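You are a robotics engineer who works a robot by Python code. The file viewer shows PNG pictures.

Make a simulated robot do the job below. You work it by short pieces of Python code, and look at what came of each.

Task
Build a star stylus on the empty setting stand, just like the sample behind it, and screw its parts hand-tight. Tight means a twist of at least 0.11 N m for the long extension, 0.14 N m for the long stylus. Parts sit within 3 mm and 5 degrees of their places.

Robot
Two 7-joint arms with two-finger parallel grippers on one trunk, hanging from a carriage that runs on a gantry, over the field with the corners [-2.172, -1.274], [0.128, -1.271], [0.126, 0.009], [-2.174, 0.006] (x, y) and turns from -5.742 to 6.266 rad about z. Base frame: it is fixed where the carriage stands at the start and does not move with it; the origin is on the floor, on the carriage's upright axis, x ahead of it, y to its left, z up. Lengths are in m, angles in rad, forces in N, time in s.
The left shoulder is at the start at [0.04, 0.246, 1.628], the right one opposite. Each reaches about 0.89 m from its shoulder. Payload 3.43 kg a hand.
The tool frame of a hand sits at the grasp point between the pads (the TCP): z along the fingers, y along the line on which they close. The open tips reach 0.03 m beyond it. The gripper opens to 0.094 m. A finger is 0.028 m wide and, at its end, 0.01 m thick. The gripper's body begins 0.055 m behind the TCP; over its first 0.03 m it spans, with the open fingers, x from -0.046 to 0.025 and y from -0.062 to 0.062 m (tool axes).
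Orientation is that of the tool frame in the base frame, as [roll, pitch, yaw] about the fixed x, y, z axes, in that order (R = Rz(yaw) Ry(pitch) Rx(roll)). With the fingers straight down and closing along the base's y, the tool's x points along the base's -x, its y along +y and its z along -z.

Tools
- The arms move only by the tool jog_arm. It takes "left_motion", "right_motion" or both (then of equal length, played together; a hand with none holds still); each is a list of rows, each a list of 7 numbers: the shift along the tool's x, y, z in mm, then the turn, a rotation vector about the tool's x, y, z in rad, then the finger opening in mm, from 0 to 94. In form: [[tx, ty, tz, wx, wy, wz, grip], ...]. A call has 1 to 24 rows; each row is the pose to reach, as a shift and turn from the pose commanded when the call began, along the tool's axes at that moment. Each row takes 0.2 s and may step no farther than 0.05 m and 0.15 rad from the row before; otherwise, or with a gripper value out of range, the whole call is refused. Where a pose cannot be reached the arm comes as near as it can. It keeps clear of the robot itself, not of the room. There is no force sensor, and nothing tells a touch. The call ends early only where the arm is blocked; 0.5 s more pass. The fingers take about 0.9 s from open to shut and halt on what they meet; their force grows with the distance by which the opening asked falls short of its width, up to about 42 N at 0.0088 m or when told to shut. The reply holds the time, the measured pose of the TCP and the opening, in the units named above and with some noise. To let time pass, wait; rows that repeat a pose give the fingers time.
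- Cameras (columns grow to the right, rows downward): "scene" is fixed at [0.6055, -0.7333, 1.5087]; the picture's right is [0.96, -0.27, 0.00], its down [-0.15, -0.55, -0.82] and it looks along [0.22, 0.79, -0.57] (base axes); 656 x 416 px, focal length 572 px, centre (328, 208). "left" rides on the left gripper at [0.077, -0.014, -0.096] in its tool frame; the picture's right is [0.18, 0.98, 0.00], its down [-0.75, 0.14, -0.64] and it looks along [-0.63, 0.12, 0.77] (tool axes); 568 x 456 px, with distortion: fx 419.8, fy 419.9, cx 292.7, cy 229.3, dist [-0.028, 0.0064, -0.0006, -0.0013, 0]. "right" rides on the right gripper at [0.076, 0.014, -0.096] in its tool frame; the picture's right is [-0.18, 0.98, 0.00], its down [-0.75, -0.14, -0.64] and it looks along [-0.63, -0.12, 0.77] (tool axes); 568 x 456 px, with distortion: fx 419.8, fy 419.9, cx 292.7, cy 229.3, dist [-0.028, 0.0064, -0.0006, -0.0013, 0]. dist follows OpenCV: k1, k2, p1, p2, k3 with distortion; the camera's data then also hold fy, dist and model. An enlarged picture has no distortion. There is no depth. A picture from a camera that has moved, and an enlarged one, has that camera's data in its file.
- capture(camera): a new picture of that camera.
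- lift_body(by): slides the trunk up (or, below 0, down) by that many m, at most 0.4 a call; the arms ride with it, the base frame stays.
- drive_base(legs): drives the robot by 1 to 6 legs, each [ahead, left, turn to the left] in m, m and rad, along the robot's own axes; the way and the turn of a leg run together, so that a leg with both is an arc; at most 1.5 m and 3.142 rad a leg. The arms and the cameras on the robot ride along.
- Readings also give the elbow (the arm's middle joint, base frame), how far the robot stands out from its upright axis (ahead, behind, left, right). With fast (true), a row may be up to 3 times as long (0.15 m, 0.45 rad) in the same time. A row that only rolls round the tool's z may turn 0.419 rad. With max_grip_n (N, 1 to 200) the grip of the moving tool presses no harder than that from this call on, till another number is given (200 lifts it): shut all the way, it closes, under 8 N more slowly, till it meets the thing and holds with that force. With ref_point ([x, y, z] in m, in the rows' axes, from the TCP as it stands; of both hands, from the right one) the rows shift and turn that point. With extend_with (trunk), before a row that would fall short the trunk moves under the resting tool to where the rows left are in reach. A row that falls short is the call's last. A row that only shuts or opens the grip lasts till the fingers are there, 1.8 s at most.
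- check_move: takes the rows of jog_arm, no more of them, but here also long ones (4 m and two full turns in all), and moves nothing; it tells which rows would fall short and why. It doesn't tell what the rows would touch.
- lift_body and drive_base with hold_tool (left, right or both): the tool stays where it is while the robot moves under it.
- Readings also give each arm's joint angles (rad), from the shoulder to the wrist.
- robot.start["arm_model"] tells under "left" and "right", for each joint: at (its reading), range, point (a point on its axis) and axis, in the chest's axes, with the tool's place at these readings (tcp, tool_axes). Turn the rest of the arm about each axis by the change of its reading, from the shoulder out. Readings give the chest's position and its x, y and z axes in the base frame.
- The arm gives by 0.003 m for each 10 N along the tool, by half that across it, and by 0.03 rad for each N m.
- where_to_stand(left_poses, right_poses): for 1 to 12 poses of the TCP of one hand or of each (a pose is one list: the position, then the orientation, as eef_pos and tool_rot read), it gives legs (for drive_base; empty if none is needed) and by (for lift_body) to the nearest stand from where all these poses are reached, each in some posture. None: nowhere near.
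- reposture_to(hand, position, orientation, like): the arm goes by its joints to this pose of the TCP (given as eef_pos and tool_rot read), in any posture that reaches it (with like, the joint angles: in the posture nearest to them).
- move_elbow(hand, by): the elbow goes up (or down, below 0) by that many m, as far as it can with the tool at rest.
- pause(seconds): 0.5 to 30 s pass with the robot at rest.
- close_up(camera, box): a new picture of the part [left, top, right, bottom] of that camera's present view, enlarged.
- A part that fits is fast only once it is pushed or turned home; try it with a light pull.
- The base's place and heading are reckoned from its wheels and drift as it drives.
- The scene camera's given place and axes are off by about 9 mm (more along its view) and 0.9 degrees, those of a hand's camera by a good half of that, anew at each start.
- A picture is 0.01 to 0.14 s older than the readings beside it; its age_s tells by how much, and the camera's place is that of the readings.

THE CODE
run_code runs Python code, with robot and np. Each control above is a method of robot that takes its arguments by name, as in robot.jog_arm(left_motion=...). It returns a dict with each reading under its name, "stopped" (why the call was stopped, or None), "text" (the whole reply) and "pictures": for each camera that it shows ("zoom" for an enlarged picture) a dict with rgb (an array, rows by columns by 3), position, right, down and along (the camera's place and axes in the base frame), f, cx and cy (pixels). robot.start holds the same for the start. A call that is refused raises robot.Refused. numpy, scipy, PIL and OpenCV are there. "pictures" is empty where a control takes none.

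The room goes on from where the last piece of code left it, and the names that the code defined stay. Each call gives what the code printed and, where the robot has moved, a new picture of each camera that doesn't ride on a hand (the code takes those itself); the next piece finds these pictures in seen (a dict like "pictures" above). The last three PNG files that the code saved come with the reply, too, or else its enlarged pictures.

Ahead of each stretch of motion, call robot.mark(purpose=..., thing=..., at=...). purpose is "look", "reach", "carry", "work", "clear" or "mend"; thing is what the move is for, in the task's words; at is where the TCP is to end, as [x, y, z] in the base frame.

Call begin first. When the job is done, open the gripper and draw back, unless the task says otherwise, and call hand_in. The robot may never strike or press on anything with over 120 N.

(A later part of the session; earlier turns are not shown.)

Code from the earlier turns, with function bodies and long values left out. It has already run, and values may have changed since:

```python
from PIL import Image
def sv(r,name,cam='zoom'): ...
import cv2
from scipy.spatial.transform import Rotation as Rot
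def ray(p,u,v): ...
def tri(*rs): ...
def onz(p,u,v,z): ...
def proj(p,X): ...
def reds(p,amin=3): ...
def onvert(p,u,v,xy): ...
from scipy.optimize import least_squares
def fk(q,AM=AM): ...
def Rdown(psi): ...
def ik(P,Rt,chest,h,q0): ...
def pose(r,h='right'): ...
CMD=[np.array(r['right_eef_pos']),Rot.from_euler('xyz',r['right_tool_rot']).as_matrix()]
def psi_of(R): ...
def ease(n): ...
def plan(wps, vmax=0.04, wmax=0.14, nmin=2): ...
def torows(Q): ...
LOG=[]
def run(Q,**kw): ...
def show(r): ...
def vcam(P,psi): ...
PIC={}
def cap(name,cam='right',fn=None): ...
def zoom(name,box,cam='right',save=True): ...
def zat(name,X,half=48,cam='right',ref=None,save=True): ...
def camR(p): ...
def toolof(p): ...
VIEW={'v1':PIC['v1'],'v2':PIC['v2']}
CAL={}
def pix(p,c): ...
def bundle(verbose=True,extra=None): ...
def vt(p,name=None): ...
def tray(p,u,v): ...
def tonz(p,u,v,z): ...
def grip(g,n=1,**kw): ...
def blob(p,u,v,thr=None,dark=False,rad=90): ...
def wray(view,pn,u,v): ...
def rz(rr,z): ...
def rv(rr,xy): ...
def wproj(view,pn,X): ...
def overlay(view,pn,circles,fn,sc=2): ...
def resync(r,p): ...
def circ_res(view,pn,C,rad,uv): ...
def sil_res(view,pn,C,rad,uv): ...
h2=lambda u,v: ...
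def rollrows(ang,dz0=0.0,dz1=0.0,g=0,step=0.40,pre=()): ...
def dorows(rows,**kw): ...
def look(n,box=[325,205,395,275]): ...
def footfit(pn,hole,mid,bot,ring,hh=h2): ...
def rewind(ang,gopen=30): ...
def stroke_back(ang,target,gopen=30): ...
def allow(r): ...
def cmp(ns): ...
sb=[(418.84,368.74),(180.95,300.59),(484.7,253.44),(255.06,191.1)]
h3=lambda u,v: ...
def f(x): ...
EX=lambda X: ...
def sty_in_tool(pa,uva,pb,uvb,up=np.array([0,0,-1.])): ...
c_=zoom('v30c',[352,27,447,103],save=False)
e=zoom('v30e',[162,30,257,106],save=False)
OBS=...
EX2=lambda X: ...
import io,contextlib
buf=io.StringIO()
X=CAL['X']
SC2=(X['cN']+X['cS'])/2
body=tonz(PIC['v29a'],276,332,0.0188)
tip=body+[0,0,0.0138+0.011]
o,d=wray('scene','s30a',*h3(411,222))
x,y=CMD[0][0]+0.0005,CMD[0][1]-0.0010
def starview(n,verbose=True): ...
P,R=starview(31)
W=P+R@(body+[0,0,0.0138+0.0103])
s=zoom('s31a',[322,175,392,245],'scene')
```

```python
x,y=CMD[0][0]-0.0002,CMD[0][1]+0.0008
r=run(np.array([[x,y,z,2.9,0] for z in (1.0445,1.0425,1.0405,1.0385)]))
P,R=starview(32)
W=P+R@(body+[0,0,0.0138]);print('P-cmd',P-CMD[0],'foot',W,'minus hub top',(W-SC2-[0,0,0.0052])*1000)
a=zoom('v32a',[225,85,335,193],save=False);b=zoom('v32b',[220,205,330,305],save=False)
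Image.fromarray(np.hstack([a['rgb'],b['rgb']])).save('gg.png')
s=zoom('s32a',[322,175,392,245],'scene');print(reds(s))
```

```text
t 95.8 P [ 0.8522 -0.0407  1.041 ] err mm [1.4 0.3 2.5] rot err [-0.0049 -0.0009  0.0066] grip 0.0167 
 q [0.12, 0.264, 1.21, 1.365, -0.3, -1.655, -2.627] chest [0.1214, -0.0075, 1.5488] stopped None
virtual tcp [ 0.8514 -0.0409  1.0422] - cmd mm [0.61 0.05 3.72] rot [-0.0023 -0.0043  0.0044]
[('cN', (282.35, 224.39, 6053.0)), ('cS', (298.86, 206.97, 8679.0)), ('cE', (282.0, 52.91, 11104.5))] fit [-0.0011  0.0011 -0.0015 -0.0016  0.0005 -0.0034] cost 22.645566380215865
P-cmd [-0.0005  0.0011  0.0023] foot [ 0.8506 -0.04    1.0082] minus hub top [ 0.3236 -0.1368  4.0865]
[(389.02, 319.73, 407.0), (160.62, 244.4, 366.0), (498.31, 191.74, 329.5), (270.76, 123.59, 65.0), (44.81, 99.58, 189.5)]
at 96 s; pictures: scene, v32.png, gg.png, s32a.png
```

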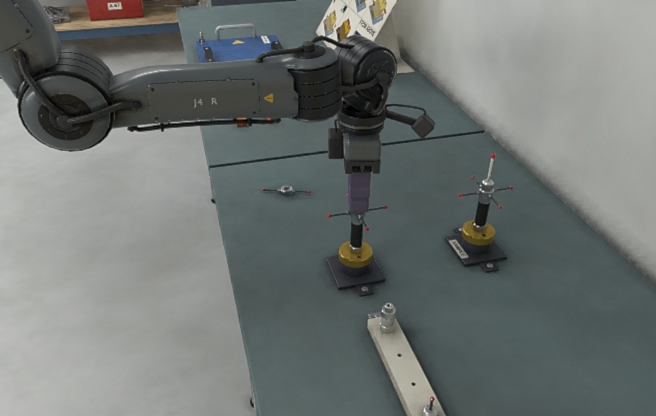

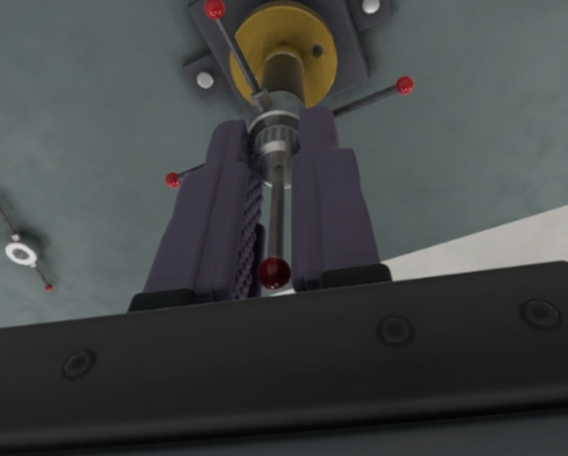

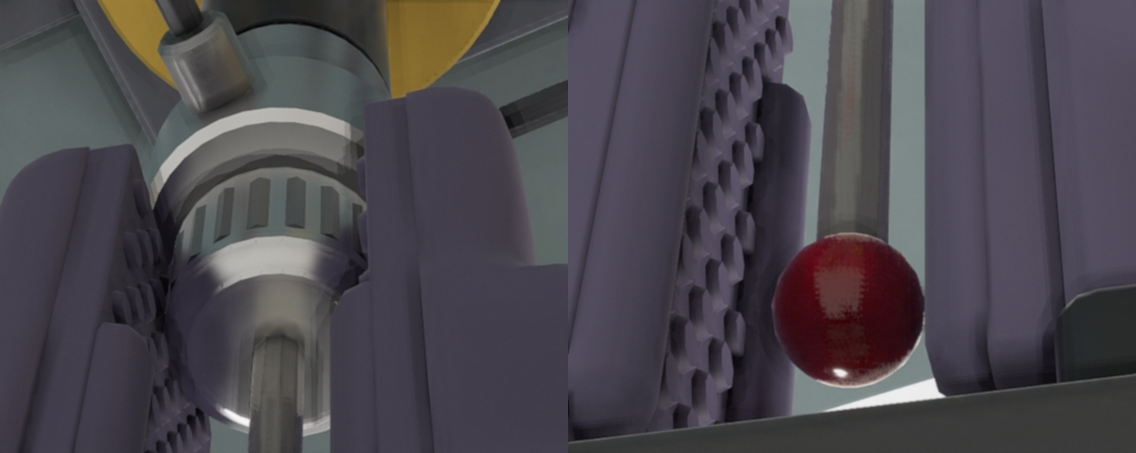

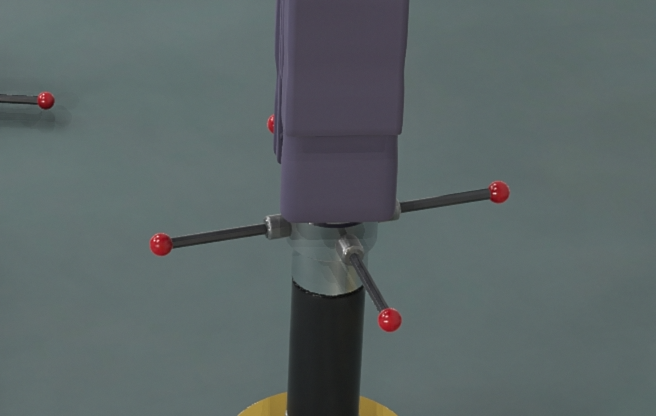

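```python
def stroke(ang,target):
    t=CMD[1].T@(np.array(target)-CMD[0])*1000
    rows=[[0,0,0,0,0,0,0]]+rollrows(ang,step=0.415)
    return [[float(t[0]),float(t[1]),float(t[2])]+r_[3:] for r_ in rows]
def starang(n):
    s=zoom('s%da'%n,[322,175,392,245],'scene');rr=[q for q in reds(s) if q[2]>250]
    B=[rz(wray('scene','s%da'%n,*q[:2]),0.9989) for q in rr];print(rr);print('balls',np.round(B,4).tolist())
    B=np.array(B)
    if len(B)>=2:
        w=B[np.argmin(B[:,0])];e=B[np.argmax(B[:,0])];print('W-E',np.degrees(np.arctan2(*(e-w)[1::-1])).round(2),np.linalg.norm(e-w).round(4),(e+w)/2)
    return s
def look2(n):
    p=cap('v%d'%n);vt(p)
    a=zoom('v%da'%n,[225,85,335,193],save=False);b=zoom('v%db'%n,[220,205,330,305],save=False)
    Image.fromarray(np.hstack([a['rgb'],b['rgb']])).save('gg.png');starang(n)
rows=stroke(6.9,[0.8505,-0.0408,1.037]);t=robot.check_move(right_motion=rows)['text'];print(len(rows),t)
if t.startswith('every row'):
    robot.mark(purpose='work',thing='long stylus',at=[0.8505,-0.040,1.037])
    r=dorows(rows);allow(r);look2(33)
```

```text
19 every row is in reach
t 100.0 P [ 0.8533 -0.0395  1.0389] err mm [2.8 1.3 1.9] rot err [-0.0064 -0.0048  0.0064] grip 0.0167 
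 q [0.293, 0.398, 0.967, 1.08, 1.424, -1.536, 2.754] chest [0.1215, -0.0074, 1.5485] stopped None
["right joints allow a turn about the tool's z of: [0.349, -6.283]"]
virtual tcp [ 0.8509 -0.0401  1.0404] - cmd mm [0.42 0.71 3.41] rot [-0.0084 -0.006   0.0056]
[(390.32, 319.79, 408.0), (161.12, 245.21, 365.0), (498.34, 191.51, 327.0)]
balls [[0.8516, -0.0856, 0.9989], [0.8051, -0.0402, 0.9989], [0.8969, -0.0395, 0.9989]]
W-E 0.48 0.0918 [ 0.851  -0.0399  0.9989]
at 100 s; pictures: scene, v33.png, gg.png, s33a.png
```

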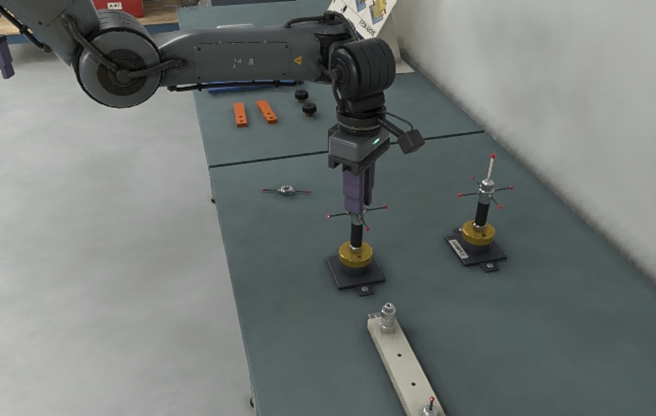

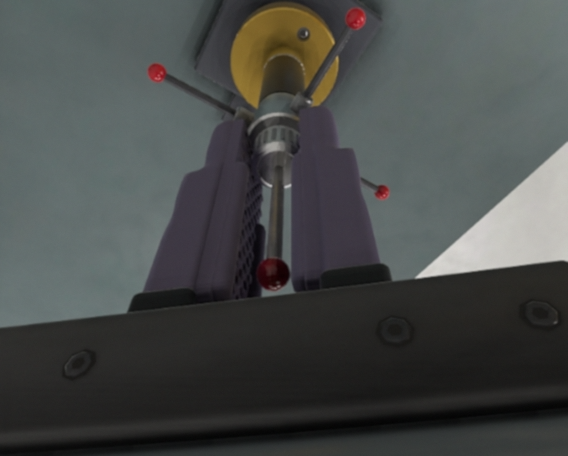

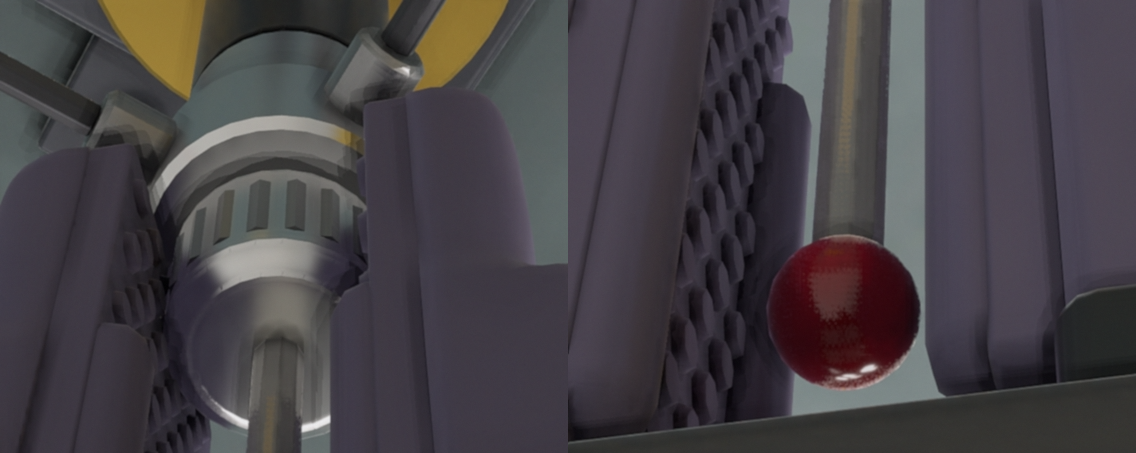

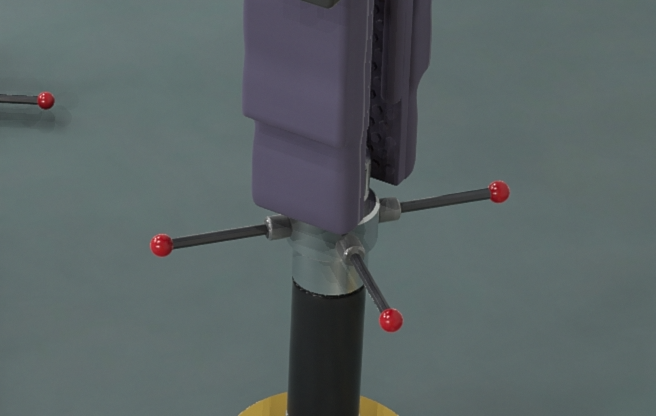

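```python
def cycle(n,zg,zp,ang=6.9,back=6.9,xy=(0.8505,-0.0405)):
    rows=stroke_back(back,[*xy,zg],gopen=28);t=robot.check_move(right_motion=rows)['text'];print(len(rows),t)
    if not t.startswith('every row'): return
    r=dorows(rows);allow(r);look2(n)
    rows=stroke(ang,[*xy,zp]);t=robot.check_move(right_motion=rows)['text'];print(len(rows),t)
    if t.startswith('every row') and 0.015<r['right_grip_width']<0.020:
        r=dorows(rows);allow(r);look2(n+1)
        Image.fromarray(np.vstack([np.hstack([PIC['v%da'%k]['rgb'],PIC['v%db'%k]['rgb']]) for k in(n,n+1)])).save('gg.png')
    return r
r=cycle(34,1.038,1.035)
```

```text
21 every row is in reach
t 105.4 P [ 0.8501 -0.039   1.0382] err mm [-0.4  1.5  0.2] rot err [-0.0059 -0.0047  0.0076] grip 0.0167 
 q [0.129, 0.407, 1.304, 1.161, -1.223, -1.599, -1.808] chest [0.1212, -0.0074, 1.5489] stopped None
["right joints allow a turn about the tool's z of: [6.283, -1.396]"]
virtual tcp [ 0.8505 -0.0386  1.0378] - cmd mm [ 0.    1.92 -0.21] rot [-0.0046 -0.0051  0.0074]
[(388.21, 316.23, 401.5), (159.33, 242.78, 357.5), (496.27, 189.0, 325.0)]
balls [[0.8516, -0.0841, 0.9989], [0.805, -0.0391, 0.9989], [0.8968, -0.0382, 0.9989]]
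W-E 0.53 0.0918 [ 0.8509 -0.0387  0.9989]
19 every row is in reach
t 109.7 P [ 0.8508 -0.0389  1.036 ] err mm [0.3 1.6 1. ] rot err [-0.0093 -0.0046  0.0054] grip 0.0167 
 q [0.305, 0.391, 0.984, 1.073, 1.414, -1.511, 2.752] chest [0.1214, -0.0074, 1.5484] stopped None
["right joints allow a turn about the tool's z of: [0.349, -6.283]"]
virtual tcp [ 0.8511 -0.0393  1.0364] - cmd mm [0.56 1.19 1.43] rot [-0.0085 -0.0026  0.0032]
[(388.68, 319.83, 406.0), (160.4, 244.23, 364.5), (497.88, 191.64, 333.0)]
balls [[0.8512, -0.0855, 0.9989], [0.8051, -0.0398, 0.9989], [0.8968, -0.0395, 0.9989]]
W-E 0.18 0.0917 [ 0.8509 -0.0396  0.9989]
at 110 s; pictures: scene, v35.png, s35a.png, gg.png
```

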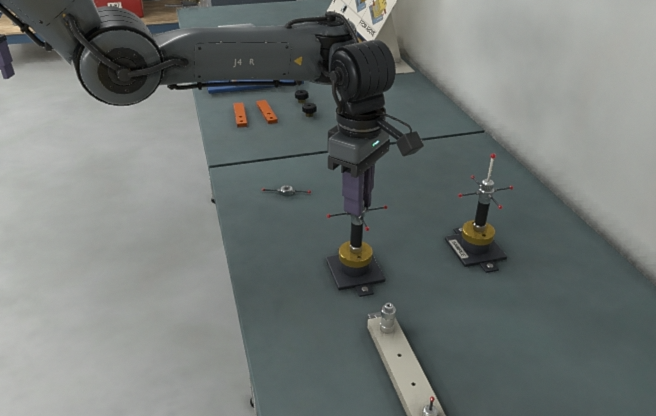

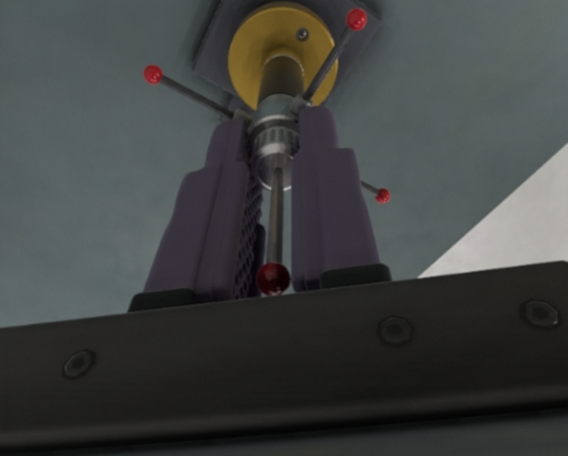

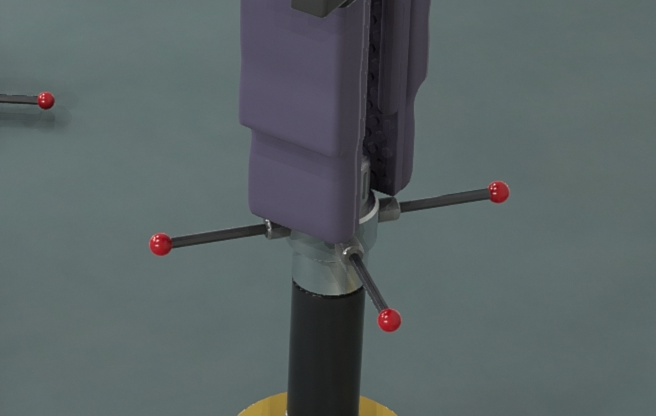

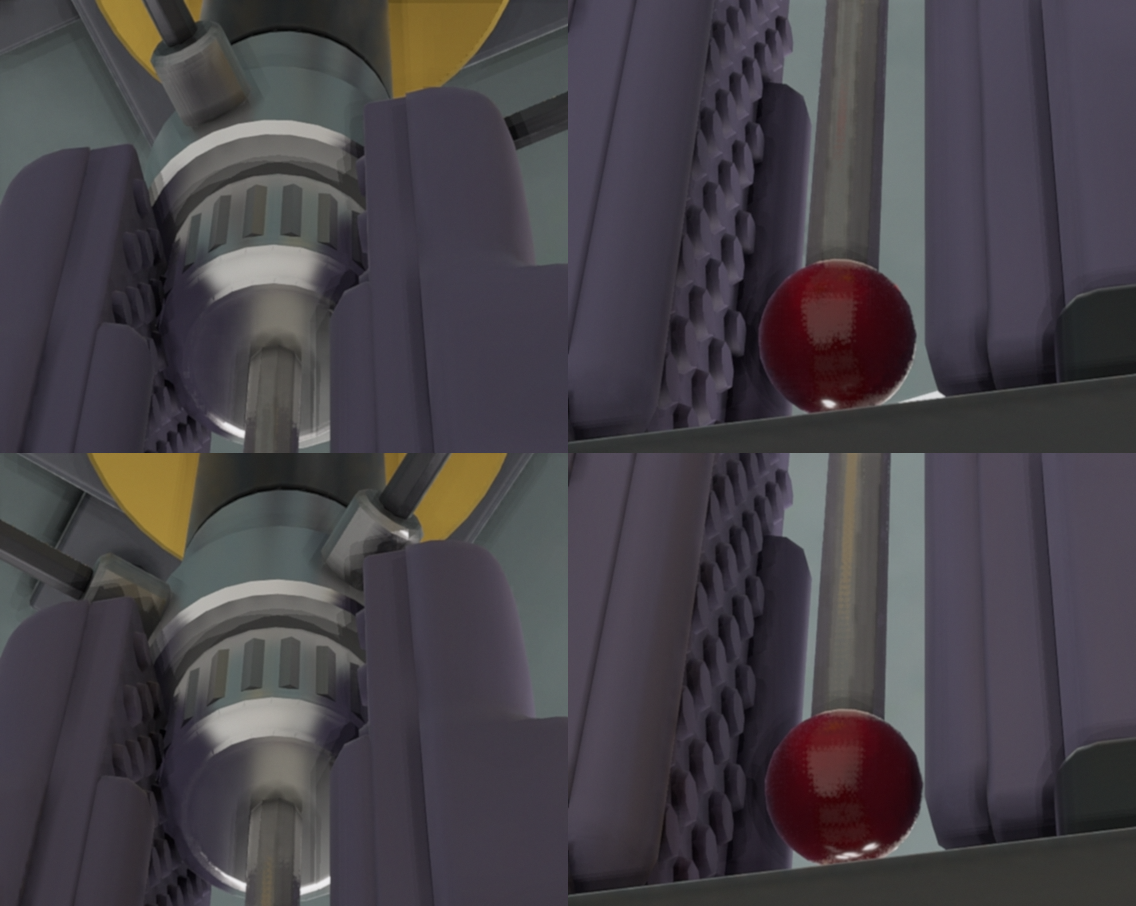

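```python
r=cycle(36,1.0385,1.0355,xy=(0.8503,-0.0411))
```

```text
21 every row is in reach
t 114.9 P [ 0.8507 -0.0397  1.0385] err mm [0.4 1.4 0. ] rot err [-0.0071 -0.0055  0.0066] grip 0.0166 
 q [0.133, 0.405, 1.311, 1.164, -1.227, -1.606, -1.808] chest [0.1213, -0.0074, 1.5482] stopped None
["right joints allow a turn about the tool's z of: [6.283, -1.396]"]
virtual tcp [ 0.8495 -0.0387  1.0384] - cmd mm [-0.8   2.44 -0.07] rot [-0.0072 -0.0063  0.0078]
[(387.83, 321.65, 406.0), (158.24, 247.5, 366.5), (495.12, 191.51, 328.5)]
balls [[0.8508, -0.0862, 0.9989], [0.8042, -0.041, 0.9989], [0.8961, -0.0393, 0.9989]]
W-E 1.1 0.0919 [ 0.8501 -0.0401  0.9989]
19 every row is in reach
t 119.1 P [ 0.851  -0.0389  1.0359] err mm [0.7 2.2 0.4] rot err [-0.0076 -0.0019  0.0044] grip 0.0166 
 q [0.295, 0.391, 0.974, 1.079, 1.405, -1.527, 2.772] chest [0.1216, -0.0072, 1.5486] stopped None
["right joints allow a turn about the tool's z of: [0.349, -6.283]"]
virtual tcp [ 0.8504 -0.04    1.0374] - cmd mm [0.15 1.11 1.95] rot [-0.009  -0.0013  0.0015]
[(388.01, 320.89, 405.0), (158.69, 246.73, 367.5), (495.81, 191.74, 325.0)]
balls [[0.8509, -0.0859, 0.9989], [0.8044, -0.0407, 0.9989], [0.8962, -0.0394, 0.9989]]
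W-E 0.83 0.0919 [ 0.8503 -0.0401  0.9989]
at 119 s; pictures: scene, v37.png, s37a.png, gg.png
```

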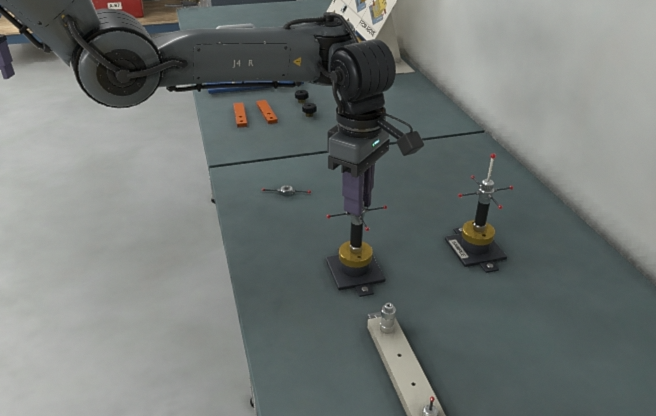

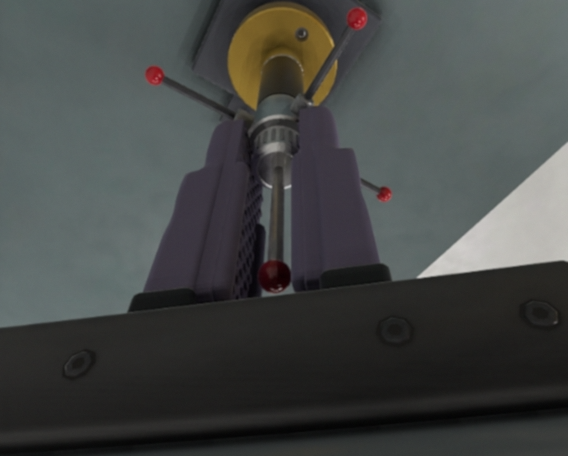

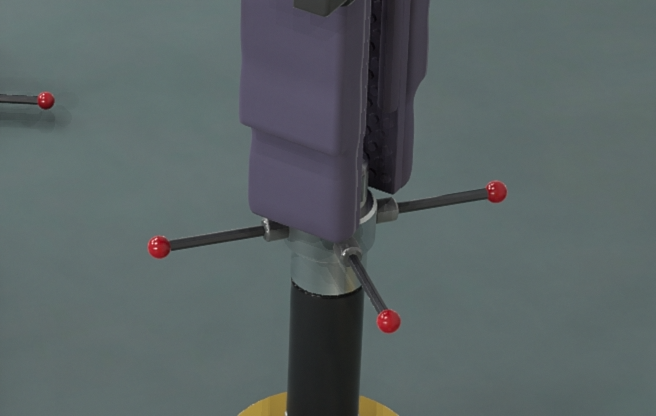

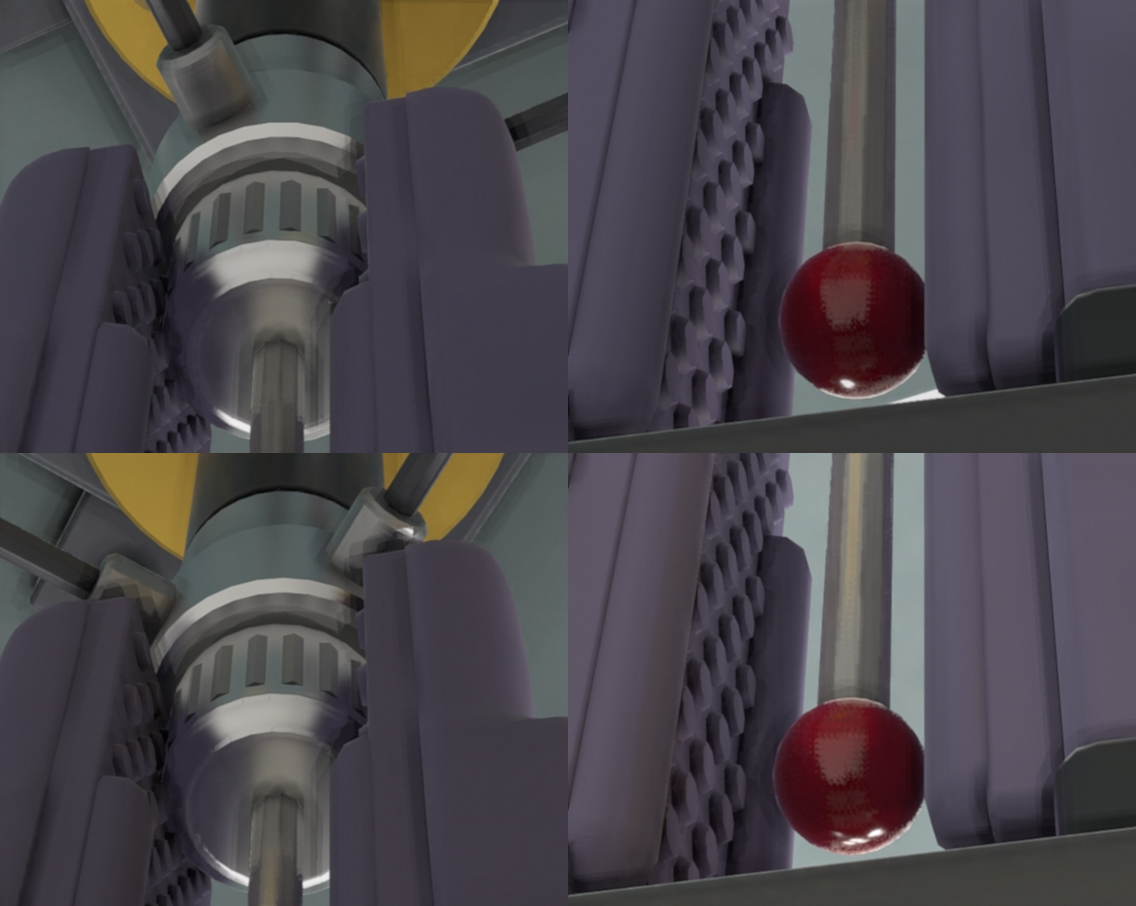

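```python
r=cycle(38,1.0380,1.0355,ang=3.5,xy=(0.8503,-0.0411))
```

```text
21 every row is in reach
t 124.3 P [ 0.8516 -0.0401  1.0373] err mm [ 1.3  1.  -0.7] rot err [-0.0032 -0.0064  0.0066] grip 0.0166 
 q [0.127, 0.405, 1.307, 1.164, -1.216, -1.599, -1.817] chest [0.1213, -0.0074, 1.5487] stopped None
["right joints allow a turn about the tool's z of: [6.283, -1.396]"]
virtual tcp [ 0.8491 -0.0398  1.038 ] - cmd mm [-1.16  1.27 -0.02] rot [-0.0046 -0.0053  0.0038]
[(387.73, 322.95, 397.5), (157.75, 248.69, 369.0), (494.66, 192.07, 324.0)]
balls [[0.8506, -0.0867, 0.9989], [0.8039, -0.0415, 0.9989], [0.8959, -0.0395, 0.9989]]
W-E 1.27 0.092 [ 0.8499 -0.0405  0.9989]
11 every row is in reach
t 127.0 P [ 0.8515 -0.0404  1.0364] err mm [1.2 0.7 0.9] rot err [-0.0055  0.0001  0.0054] grip 0.0167 
 q [0.115, 0.278, 1.049, 1.339, 0.426, -1.644, 0.3] chest [0.1213, -0.0074, 1.5487] stopped None
["right joints allow a turn about the tool's z of: [3.665, -5.061]"]
virtual tcp [ 0.8506 -0.0392  1.0367] - cmd mm [0.3  1.86 1.23] rot [-0.0069  0.0009  0.0077]
[(385.91, 321.25, 403.0), (158.34, 245.14, 369.0), (496.63, 192.73, 336.0)]
balls [[0.8504, -0.0859, 0.9989], [0.8045, -0.04, 0.9989], [0.8963, -0.0399, 0.9989]]
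W-E 0.09 0.0918 [ 0.8504 -0.04    0.9989]
at 127 s; pictures: scene, v39.png, s39a.png, gg.png
```

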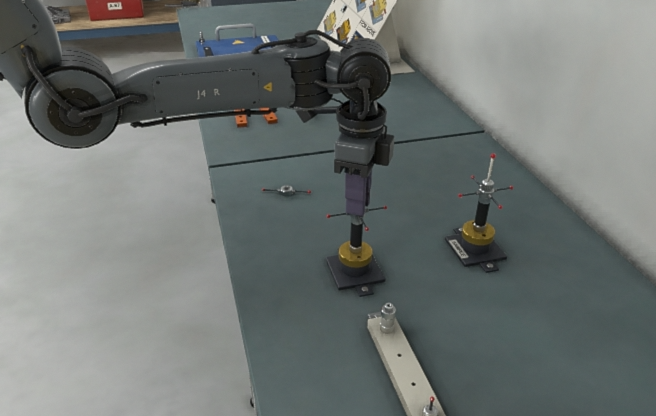

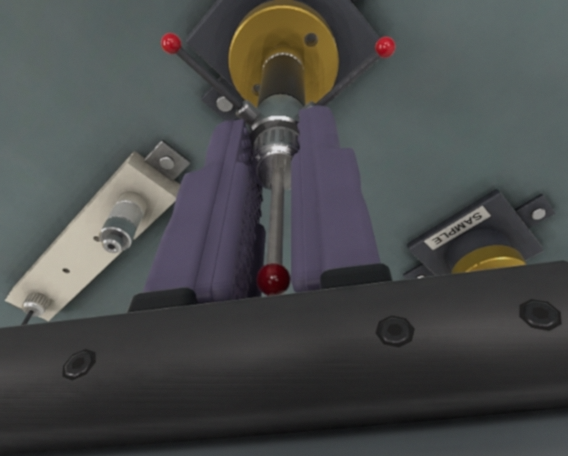

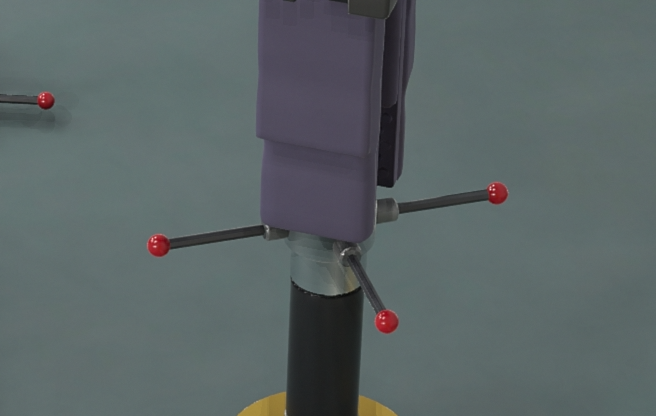

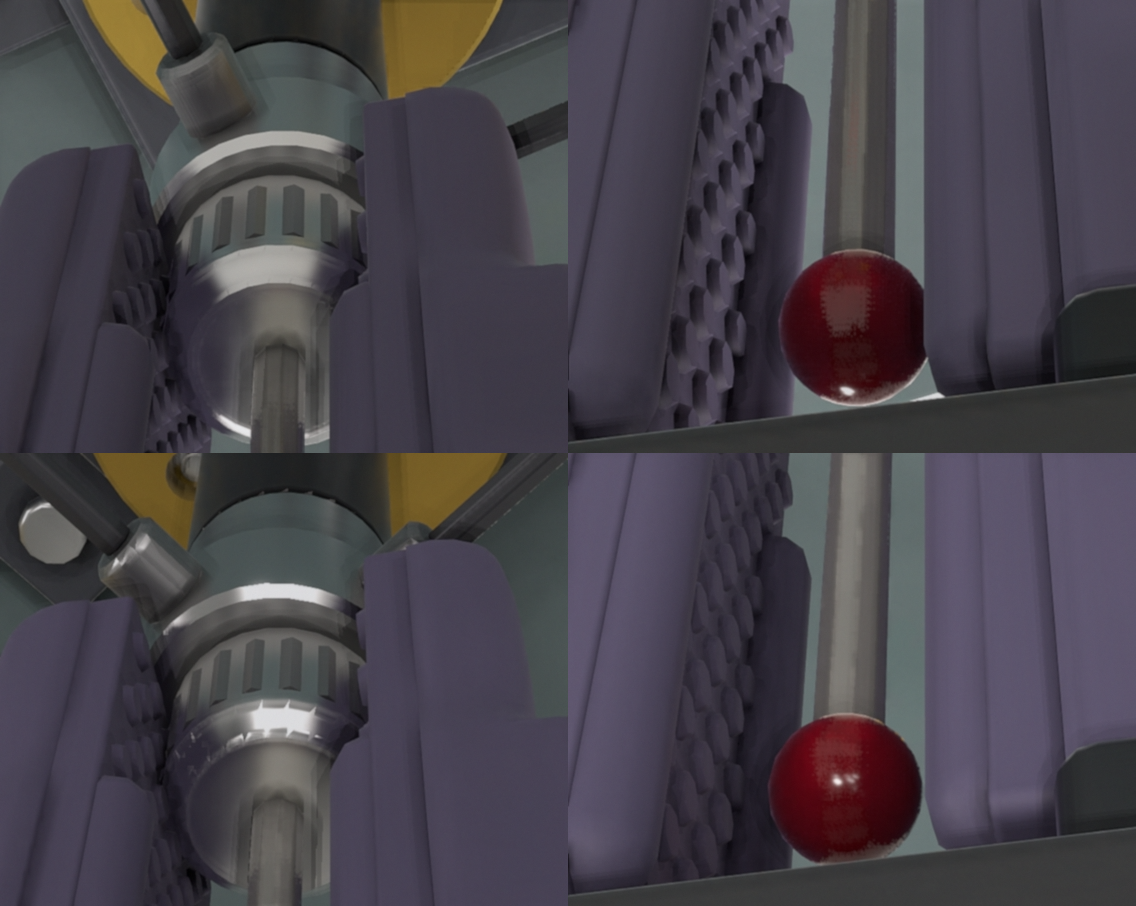

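```python
def turn(n,ang,**kw):
    rows=rollrows(ang,step=0.3);r=dorows(rows,**kw);allow(r);look2(n)
    Image.fromarray(np.vstack([np.hstack([PIC['v%da'%k]['rgb'],PIC['v%db'%k]['rgb']]) for k in(n-1,n)])).save('gg.png');return r
r=turn(40,1.1)
```

```text
t 128.4 P [ 0.8511 -0.0404  1.0362] err mm [0.8 0.7 0.7] rot err [-0.0046 -0.004   0.0014] grip 0.0167 
 q [0.162, 0.328, 0.96, 1.244, 0.948, -1.627, 0.958] chest [0.1214, -0.0074, 1.5487] stopped None
["right joints allow a turn about the tool's z of: [2.618, -6.109]"]
virtual tcp [ 0.8505 -0.0405  1.0369] - cmd mm [0.16 0.56 1.43] rot [-0.0049 -0.0057  0.002 ]
[(383.94, 321.49, 406.5), (157.01, 245.02, 372.0), (496.26, 193.34, 330.5)]
balls [[0.8499, -0.0859, 0.9989], [0.8041, -0.0399, 0.9989], [0.8961, -0.0401, 0.9989]]
W-E -0.15 0.0919 [ 0.8501 -0.04    0.9989]
at 128 s; pictures: scene, v40.png, s40a.png, gg.png
```

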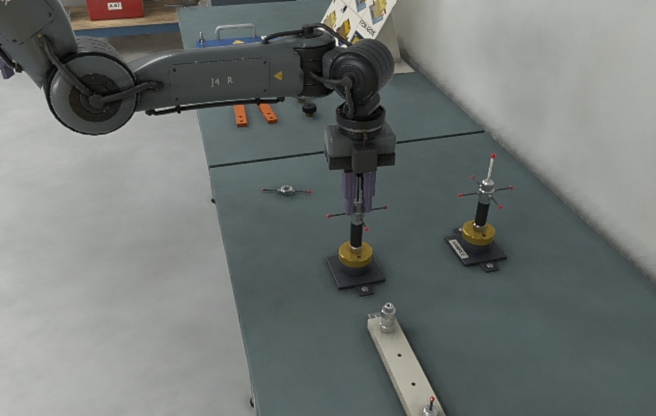

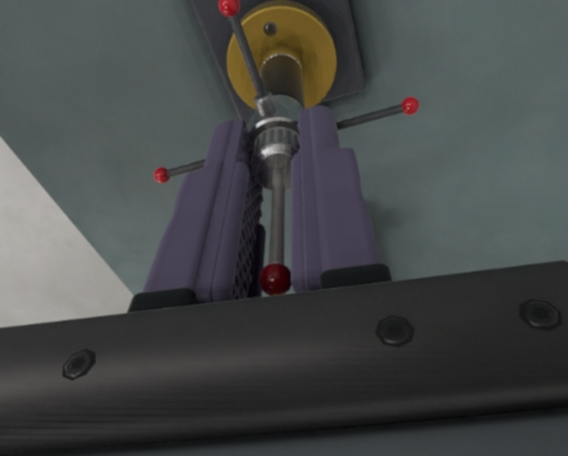

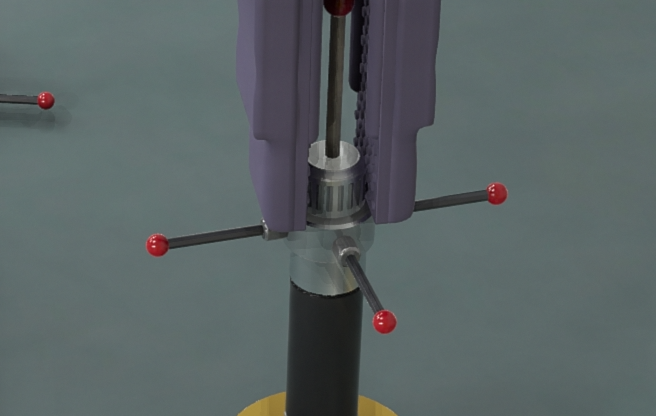

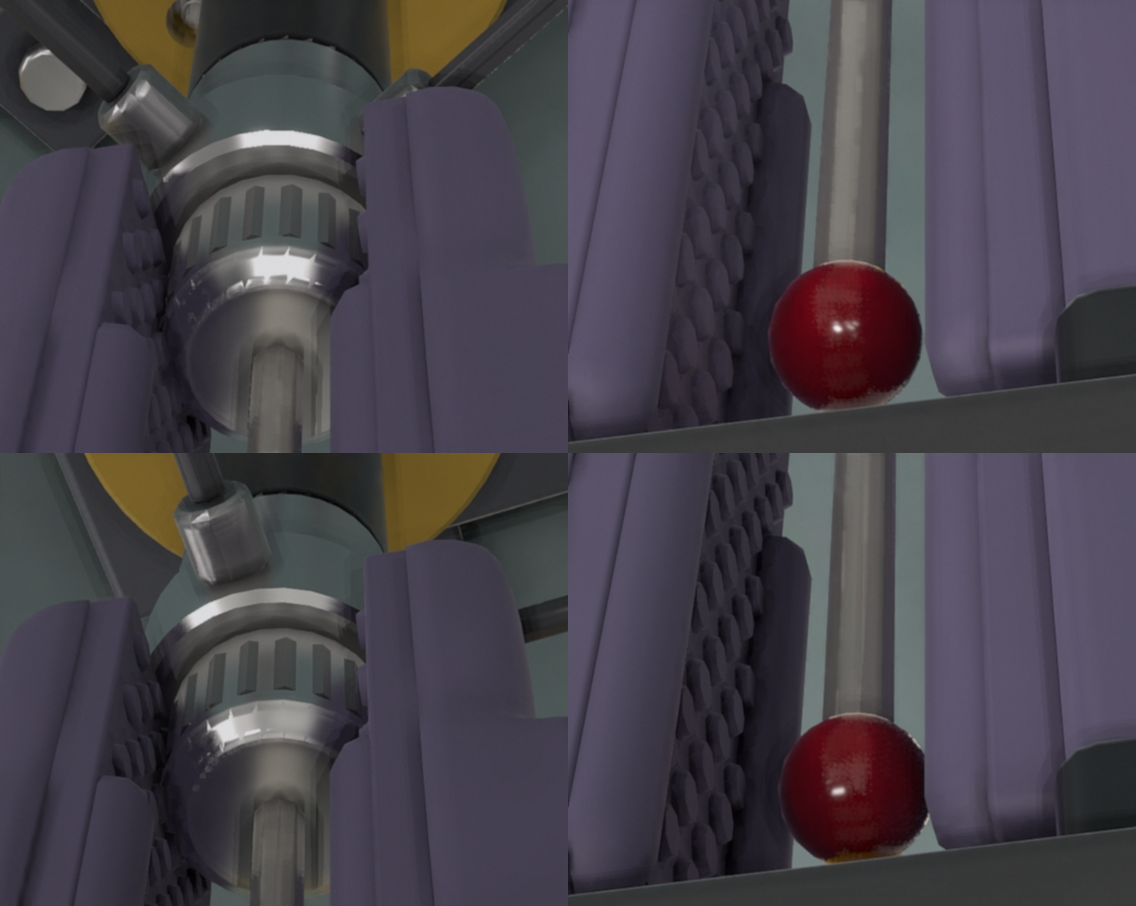

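```python
s=zoom('s40b',[322,160,392,215],'scene',save=False);rr=reds(s);print(rr)
print('ball',rv(wray('scene','s40b',*max(rr,key=lambda q:-q[1])[:2]),(0.8501,-0.04)),'body top',rv(wray('scene','s40a',333,156),(0.8501,-0.04)))
B=np.array([rz(wray('scene','Z5',*uv),0.9989) for uv in sb]);c0=B.mean(0);print('sample centre',c0,'ball',rv(wray('scene','Z5',375.06,65.52),c0),'body top',rv(wray('scene','Z5',346,217),c0))
r=turn(41,0.47)
```

```text
[(110.05, 413.71, 40.5), (542.74, 359.55, 559.0)]
ball [ 0.8895 -0.0563  1.0108] body top [ 0.8505 -0.0402  1.0185]
sample centre [ 1.0701 -0.0388  0.9989] ball [ 1.0701 -0.0388  1.0648] body top [ 1.0702 -0.0389  1.0181]
t 129.4 P [ 0.8512 -0.0405  1.0361] err mm [0.9 0.6 0.6] rot err [-0.0031  0.0026  0.0064] grip 0.0167 
 q [0.206, 0.363, 0.941, 1.171, 1.166, -1.609, 1.215] chest [0.1214, -0.0074, 1.5487] stopped None
["right joints allow a turn about the tool's z of: [2.094, -6.283]"]
virtual tcp [ 0.8489 -0.0392  1.0362] - cmd mm [-1.41  1.9   0.75] rot [-0.0034 -0.0007  0.005 ]
[(383.38, 321.6, 407.5), (157.08, 244.43, 364.5), (496.75, 194.01, 332.0)]
balls [[0.8497, -0.0859, 0.9989], [0.8042, -0.0397, 0.9989], [0.8961, -0.0405, 0.9989]]
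W-E -0.5 0.0919 [ 0.8502 -0.0401  0.9989]
at 129 s; pictures: scene, v41.png, s41a.png, gg.png
```

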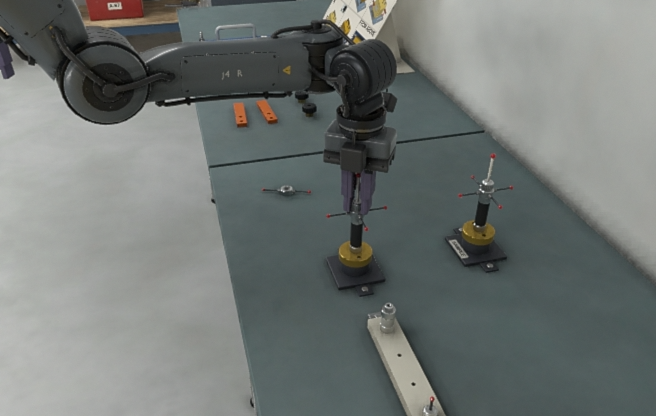

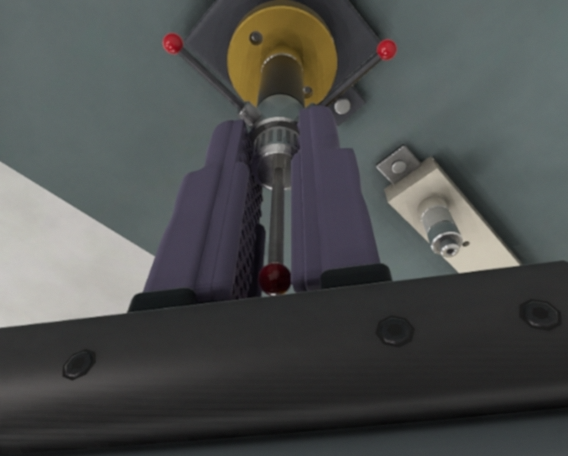

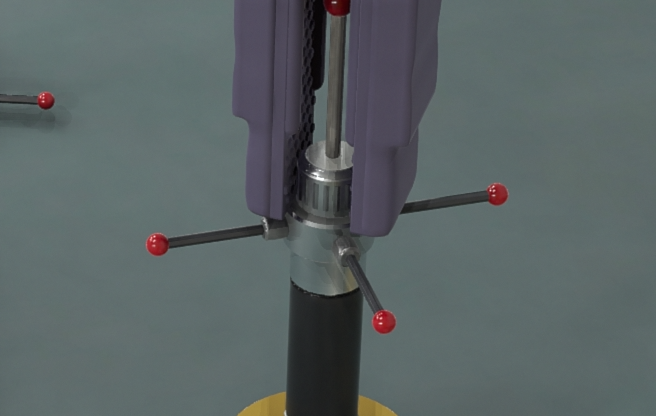

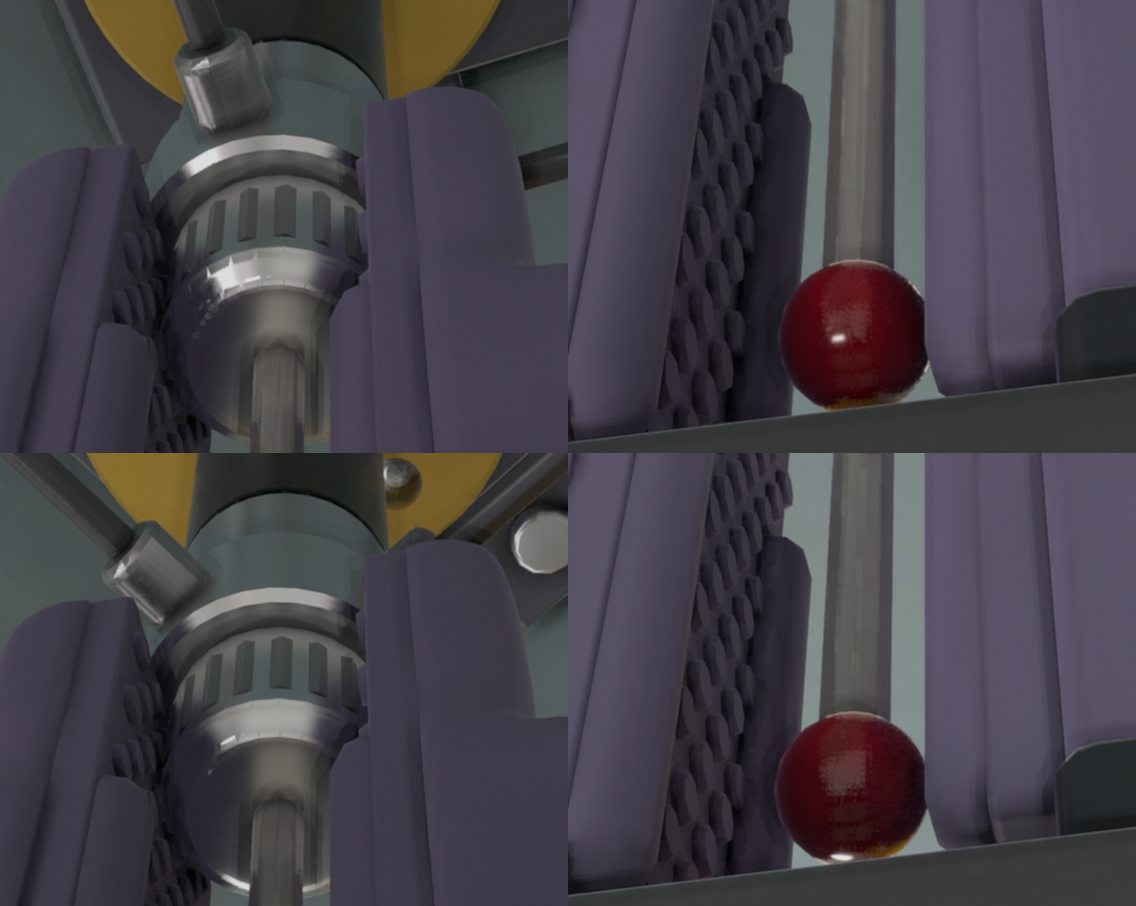

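```python
r=turn(42,0.785)
```

```text
t 130.5 P [ 0.8514 -0.0402  1.036 ] err mm [1.1 0.9 0.5] rot err [-0.0061 -0.0032  0.0064] grip 0.0167 
 q [0.229, 0.372, 0.942, 1.145, 1.246, -1.59, 1.913] chest [0.1214, -0.0089, 1.547] stopped None
["right joints allow a turn about the tool's z of: [1.396, -6.283]"]
virtual tcp [ 0.8515 -0.0384  1.036 ] - cmd mm [1.19 2.73 0.55] rot [-0.0057 -0.0033  0.0049]
[(381.83, 321.7, 408.5), (156.61, 243.53, 367.0), (497.1, 194.63, 332.0)]
balls [[0.8493, -0.0858, 0.9989], [0.8042, -0.0392, 0.9989], [0.8961, -0.0408, 0.9989]]
W-E -0.94 0.0919 [ 0.8502 -0.04    0.9989]
at 130 s; pictures: scene, v42.png, s42a.png, gg.png
```

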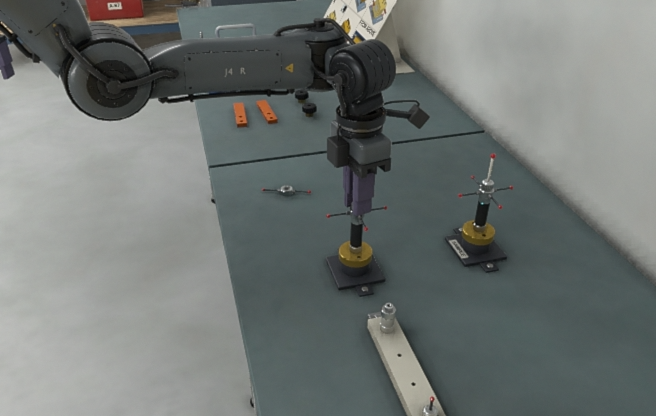

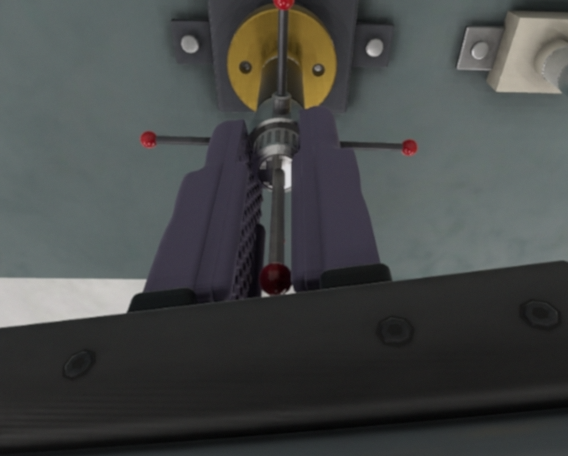

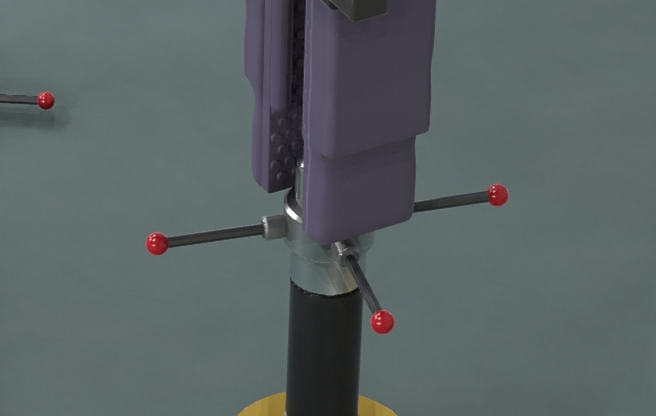

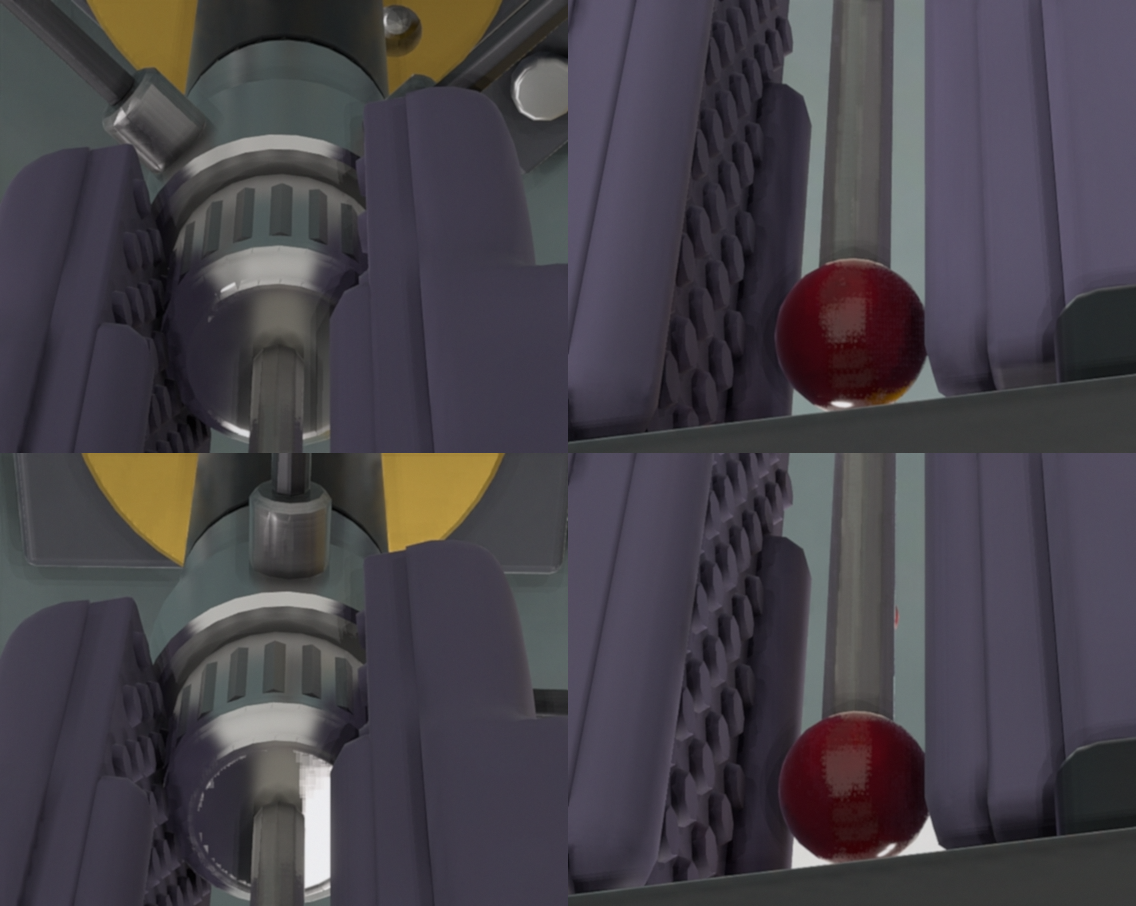

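```python
Image.fromarray(cv2.resize(np.hstack([PIC[k]['rgb'][130:250,285:385] for k in('s40a','s41a')]),None,fx=7,fy=7,interpolation=cv2.INTER_CUBIC)).save('hh.png')
ims=[PIC['v%da'%k]['rgb'][110:300,160:380] for k in(38,39,40,41,42)]
Image.fromarray(cv2.resize(np.hstack(ims),None,fx=1.7,fy=1.7,interpolation=cv2.INTER_CUBIC)).save('gg.png')
z=zoom('v42z',[230,108,325,184])
for q,r_ in LOG[-1:]: pass
```

```text
at 130 s; pictures: hh.png, gg.png, v42z.png
```

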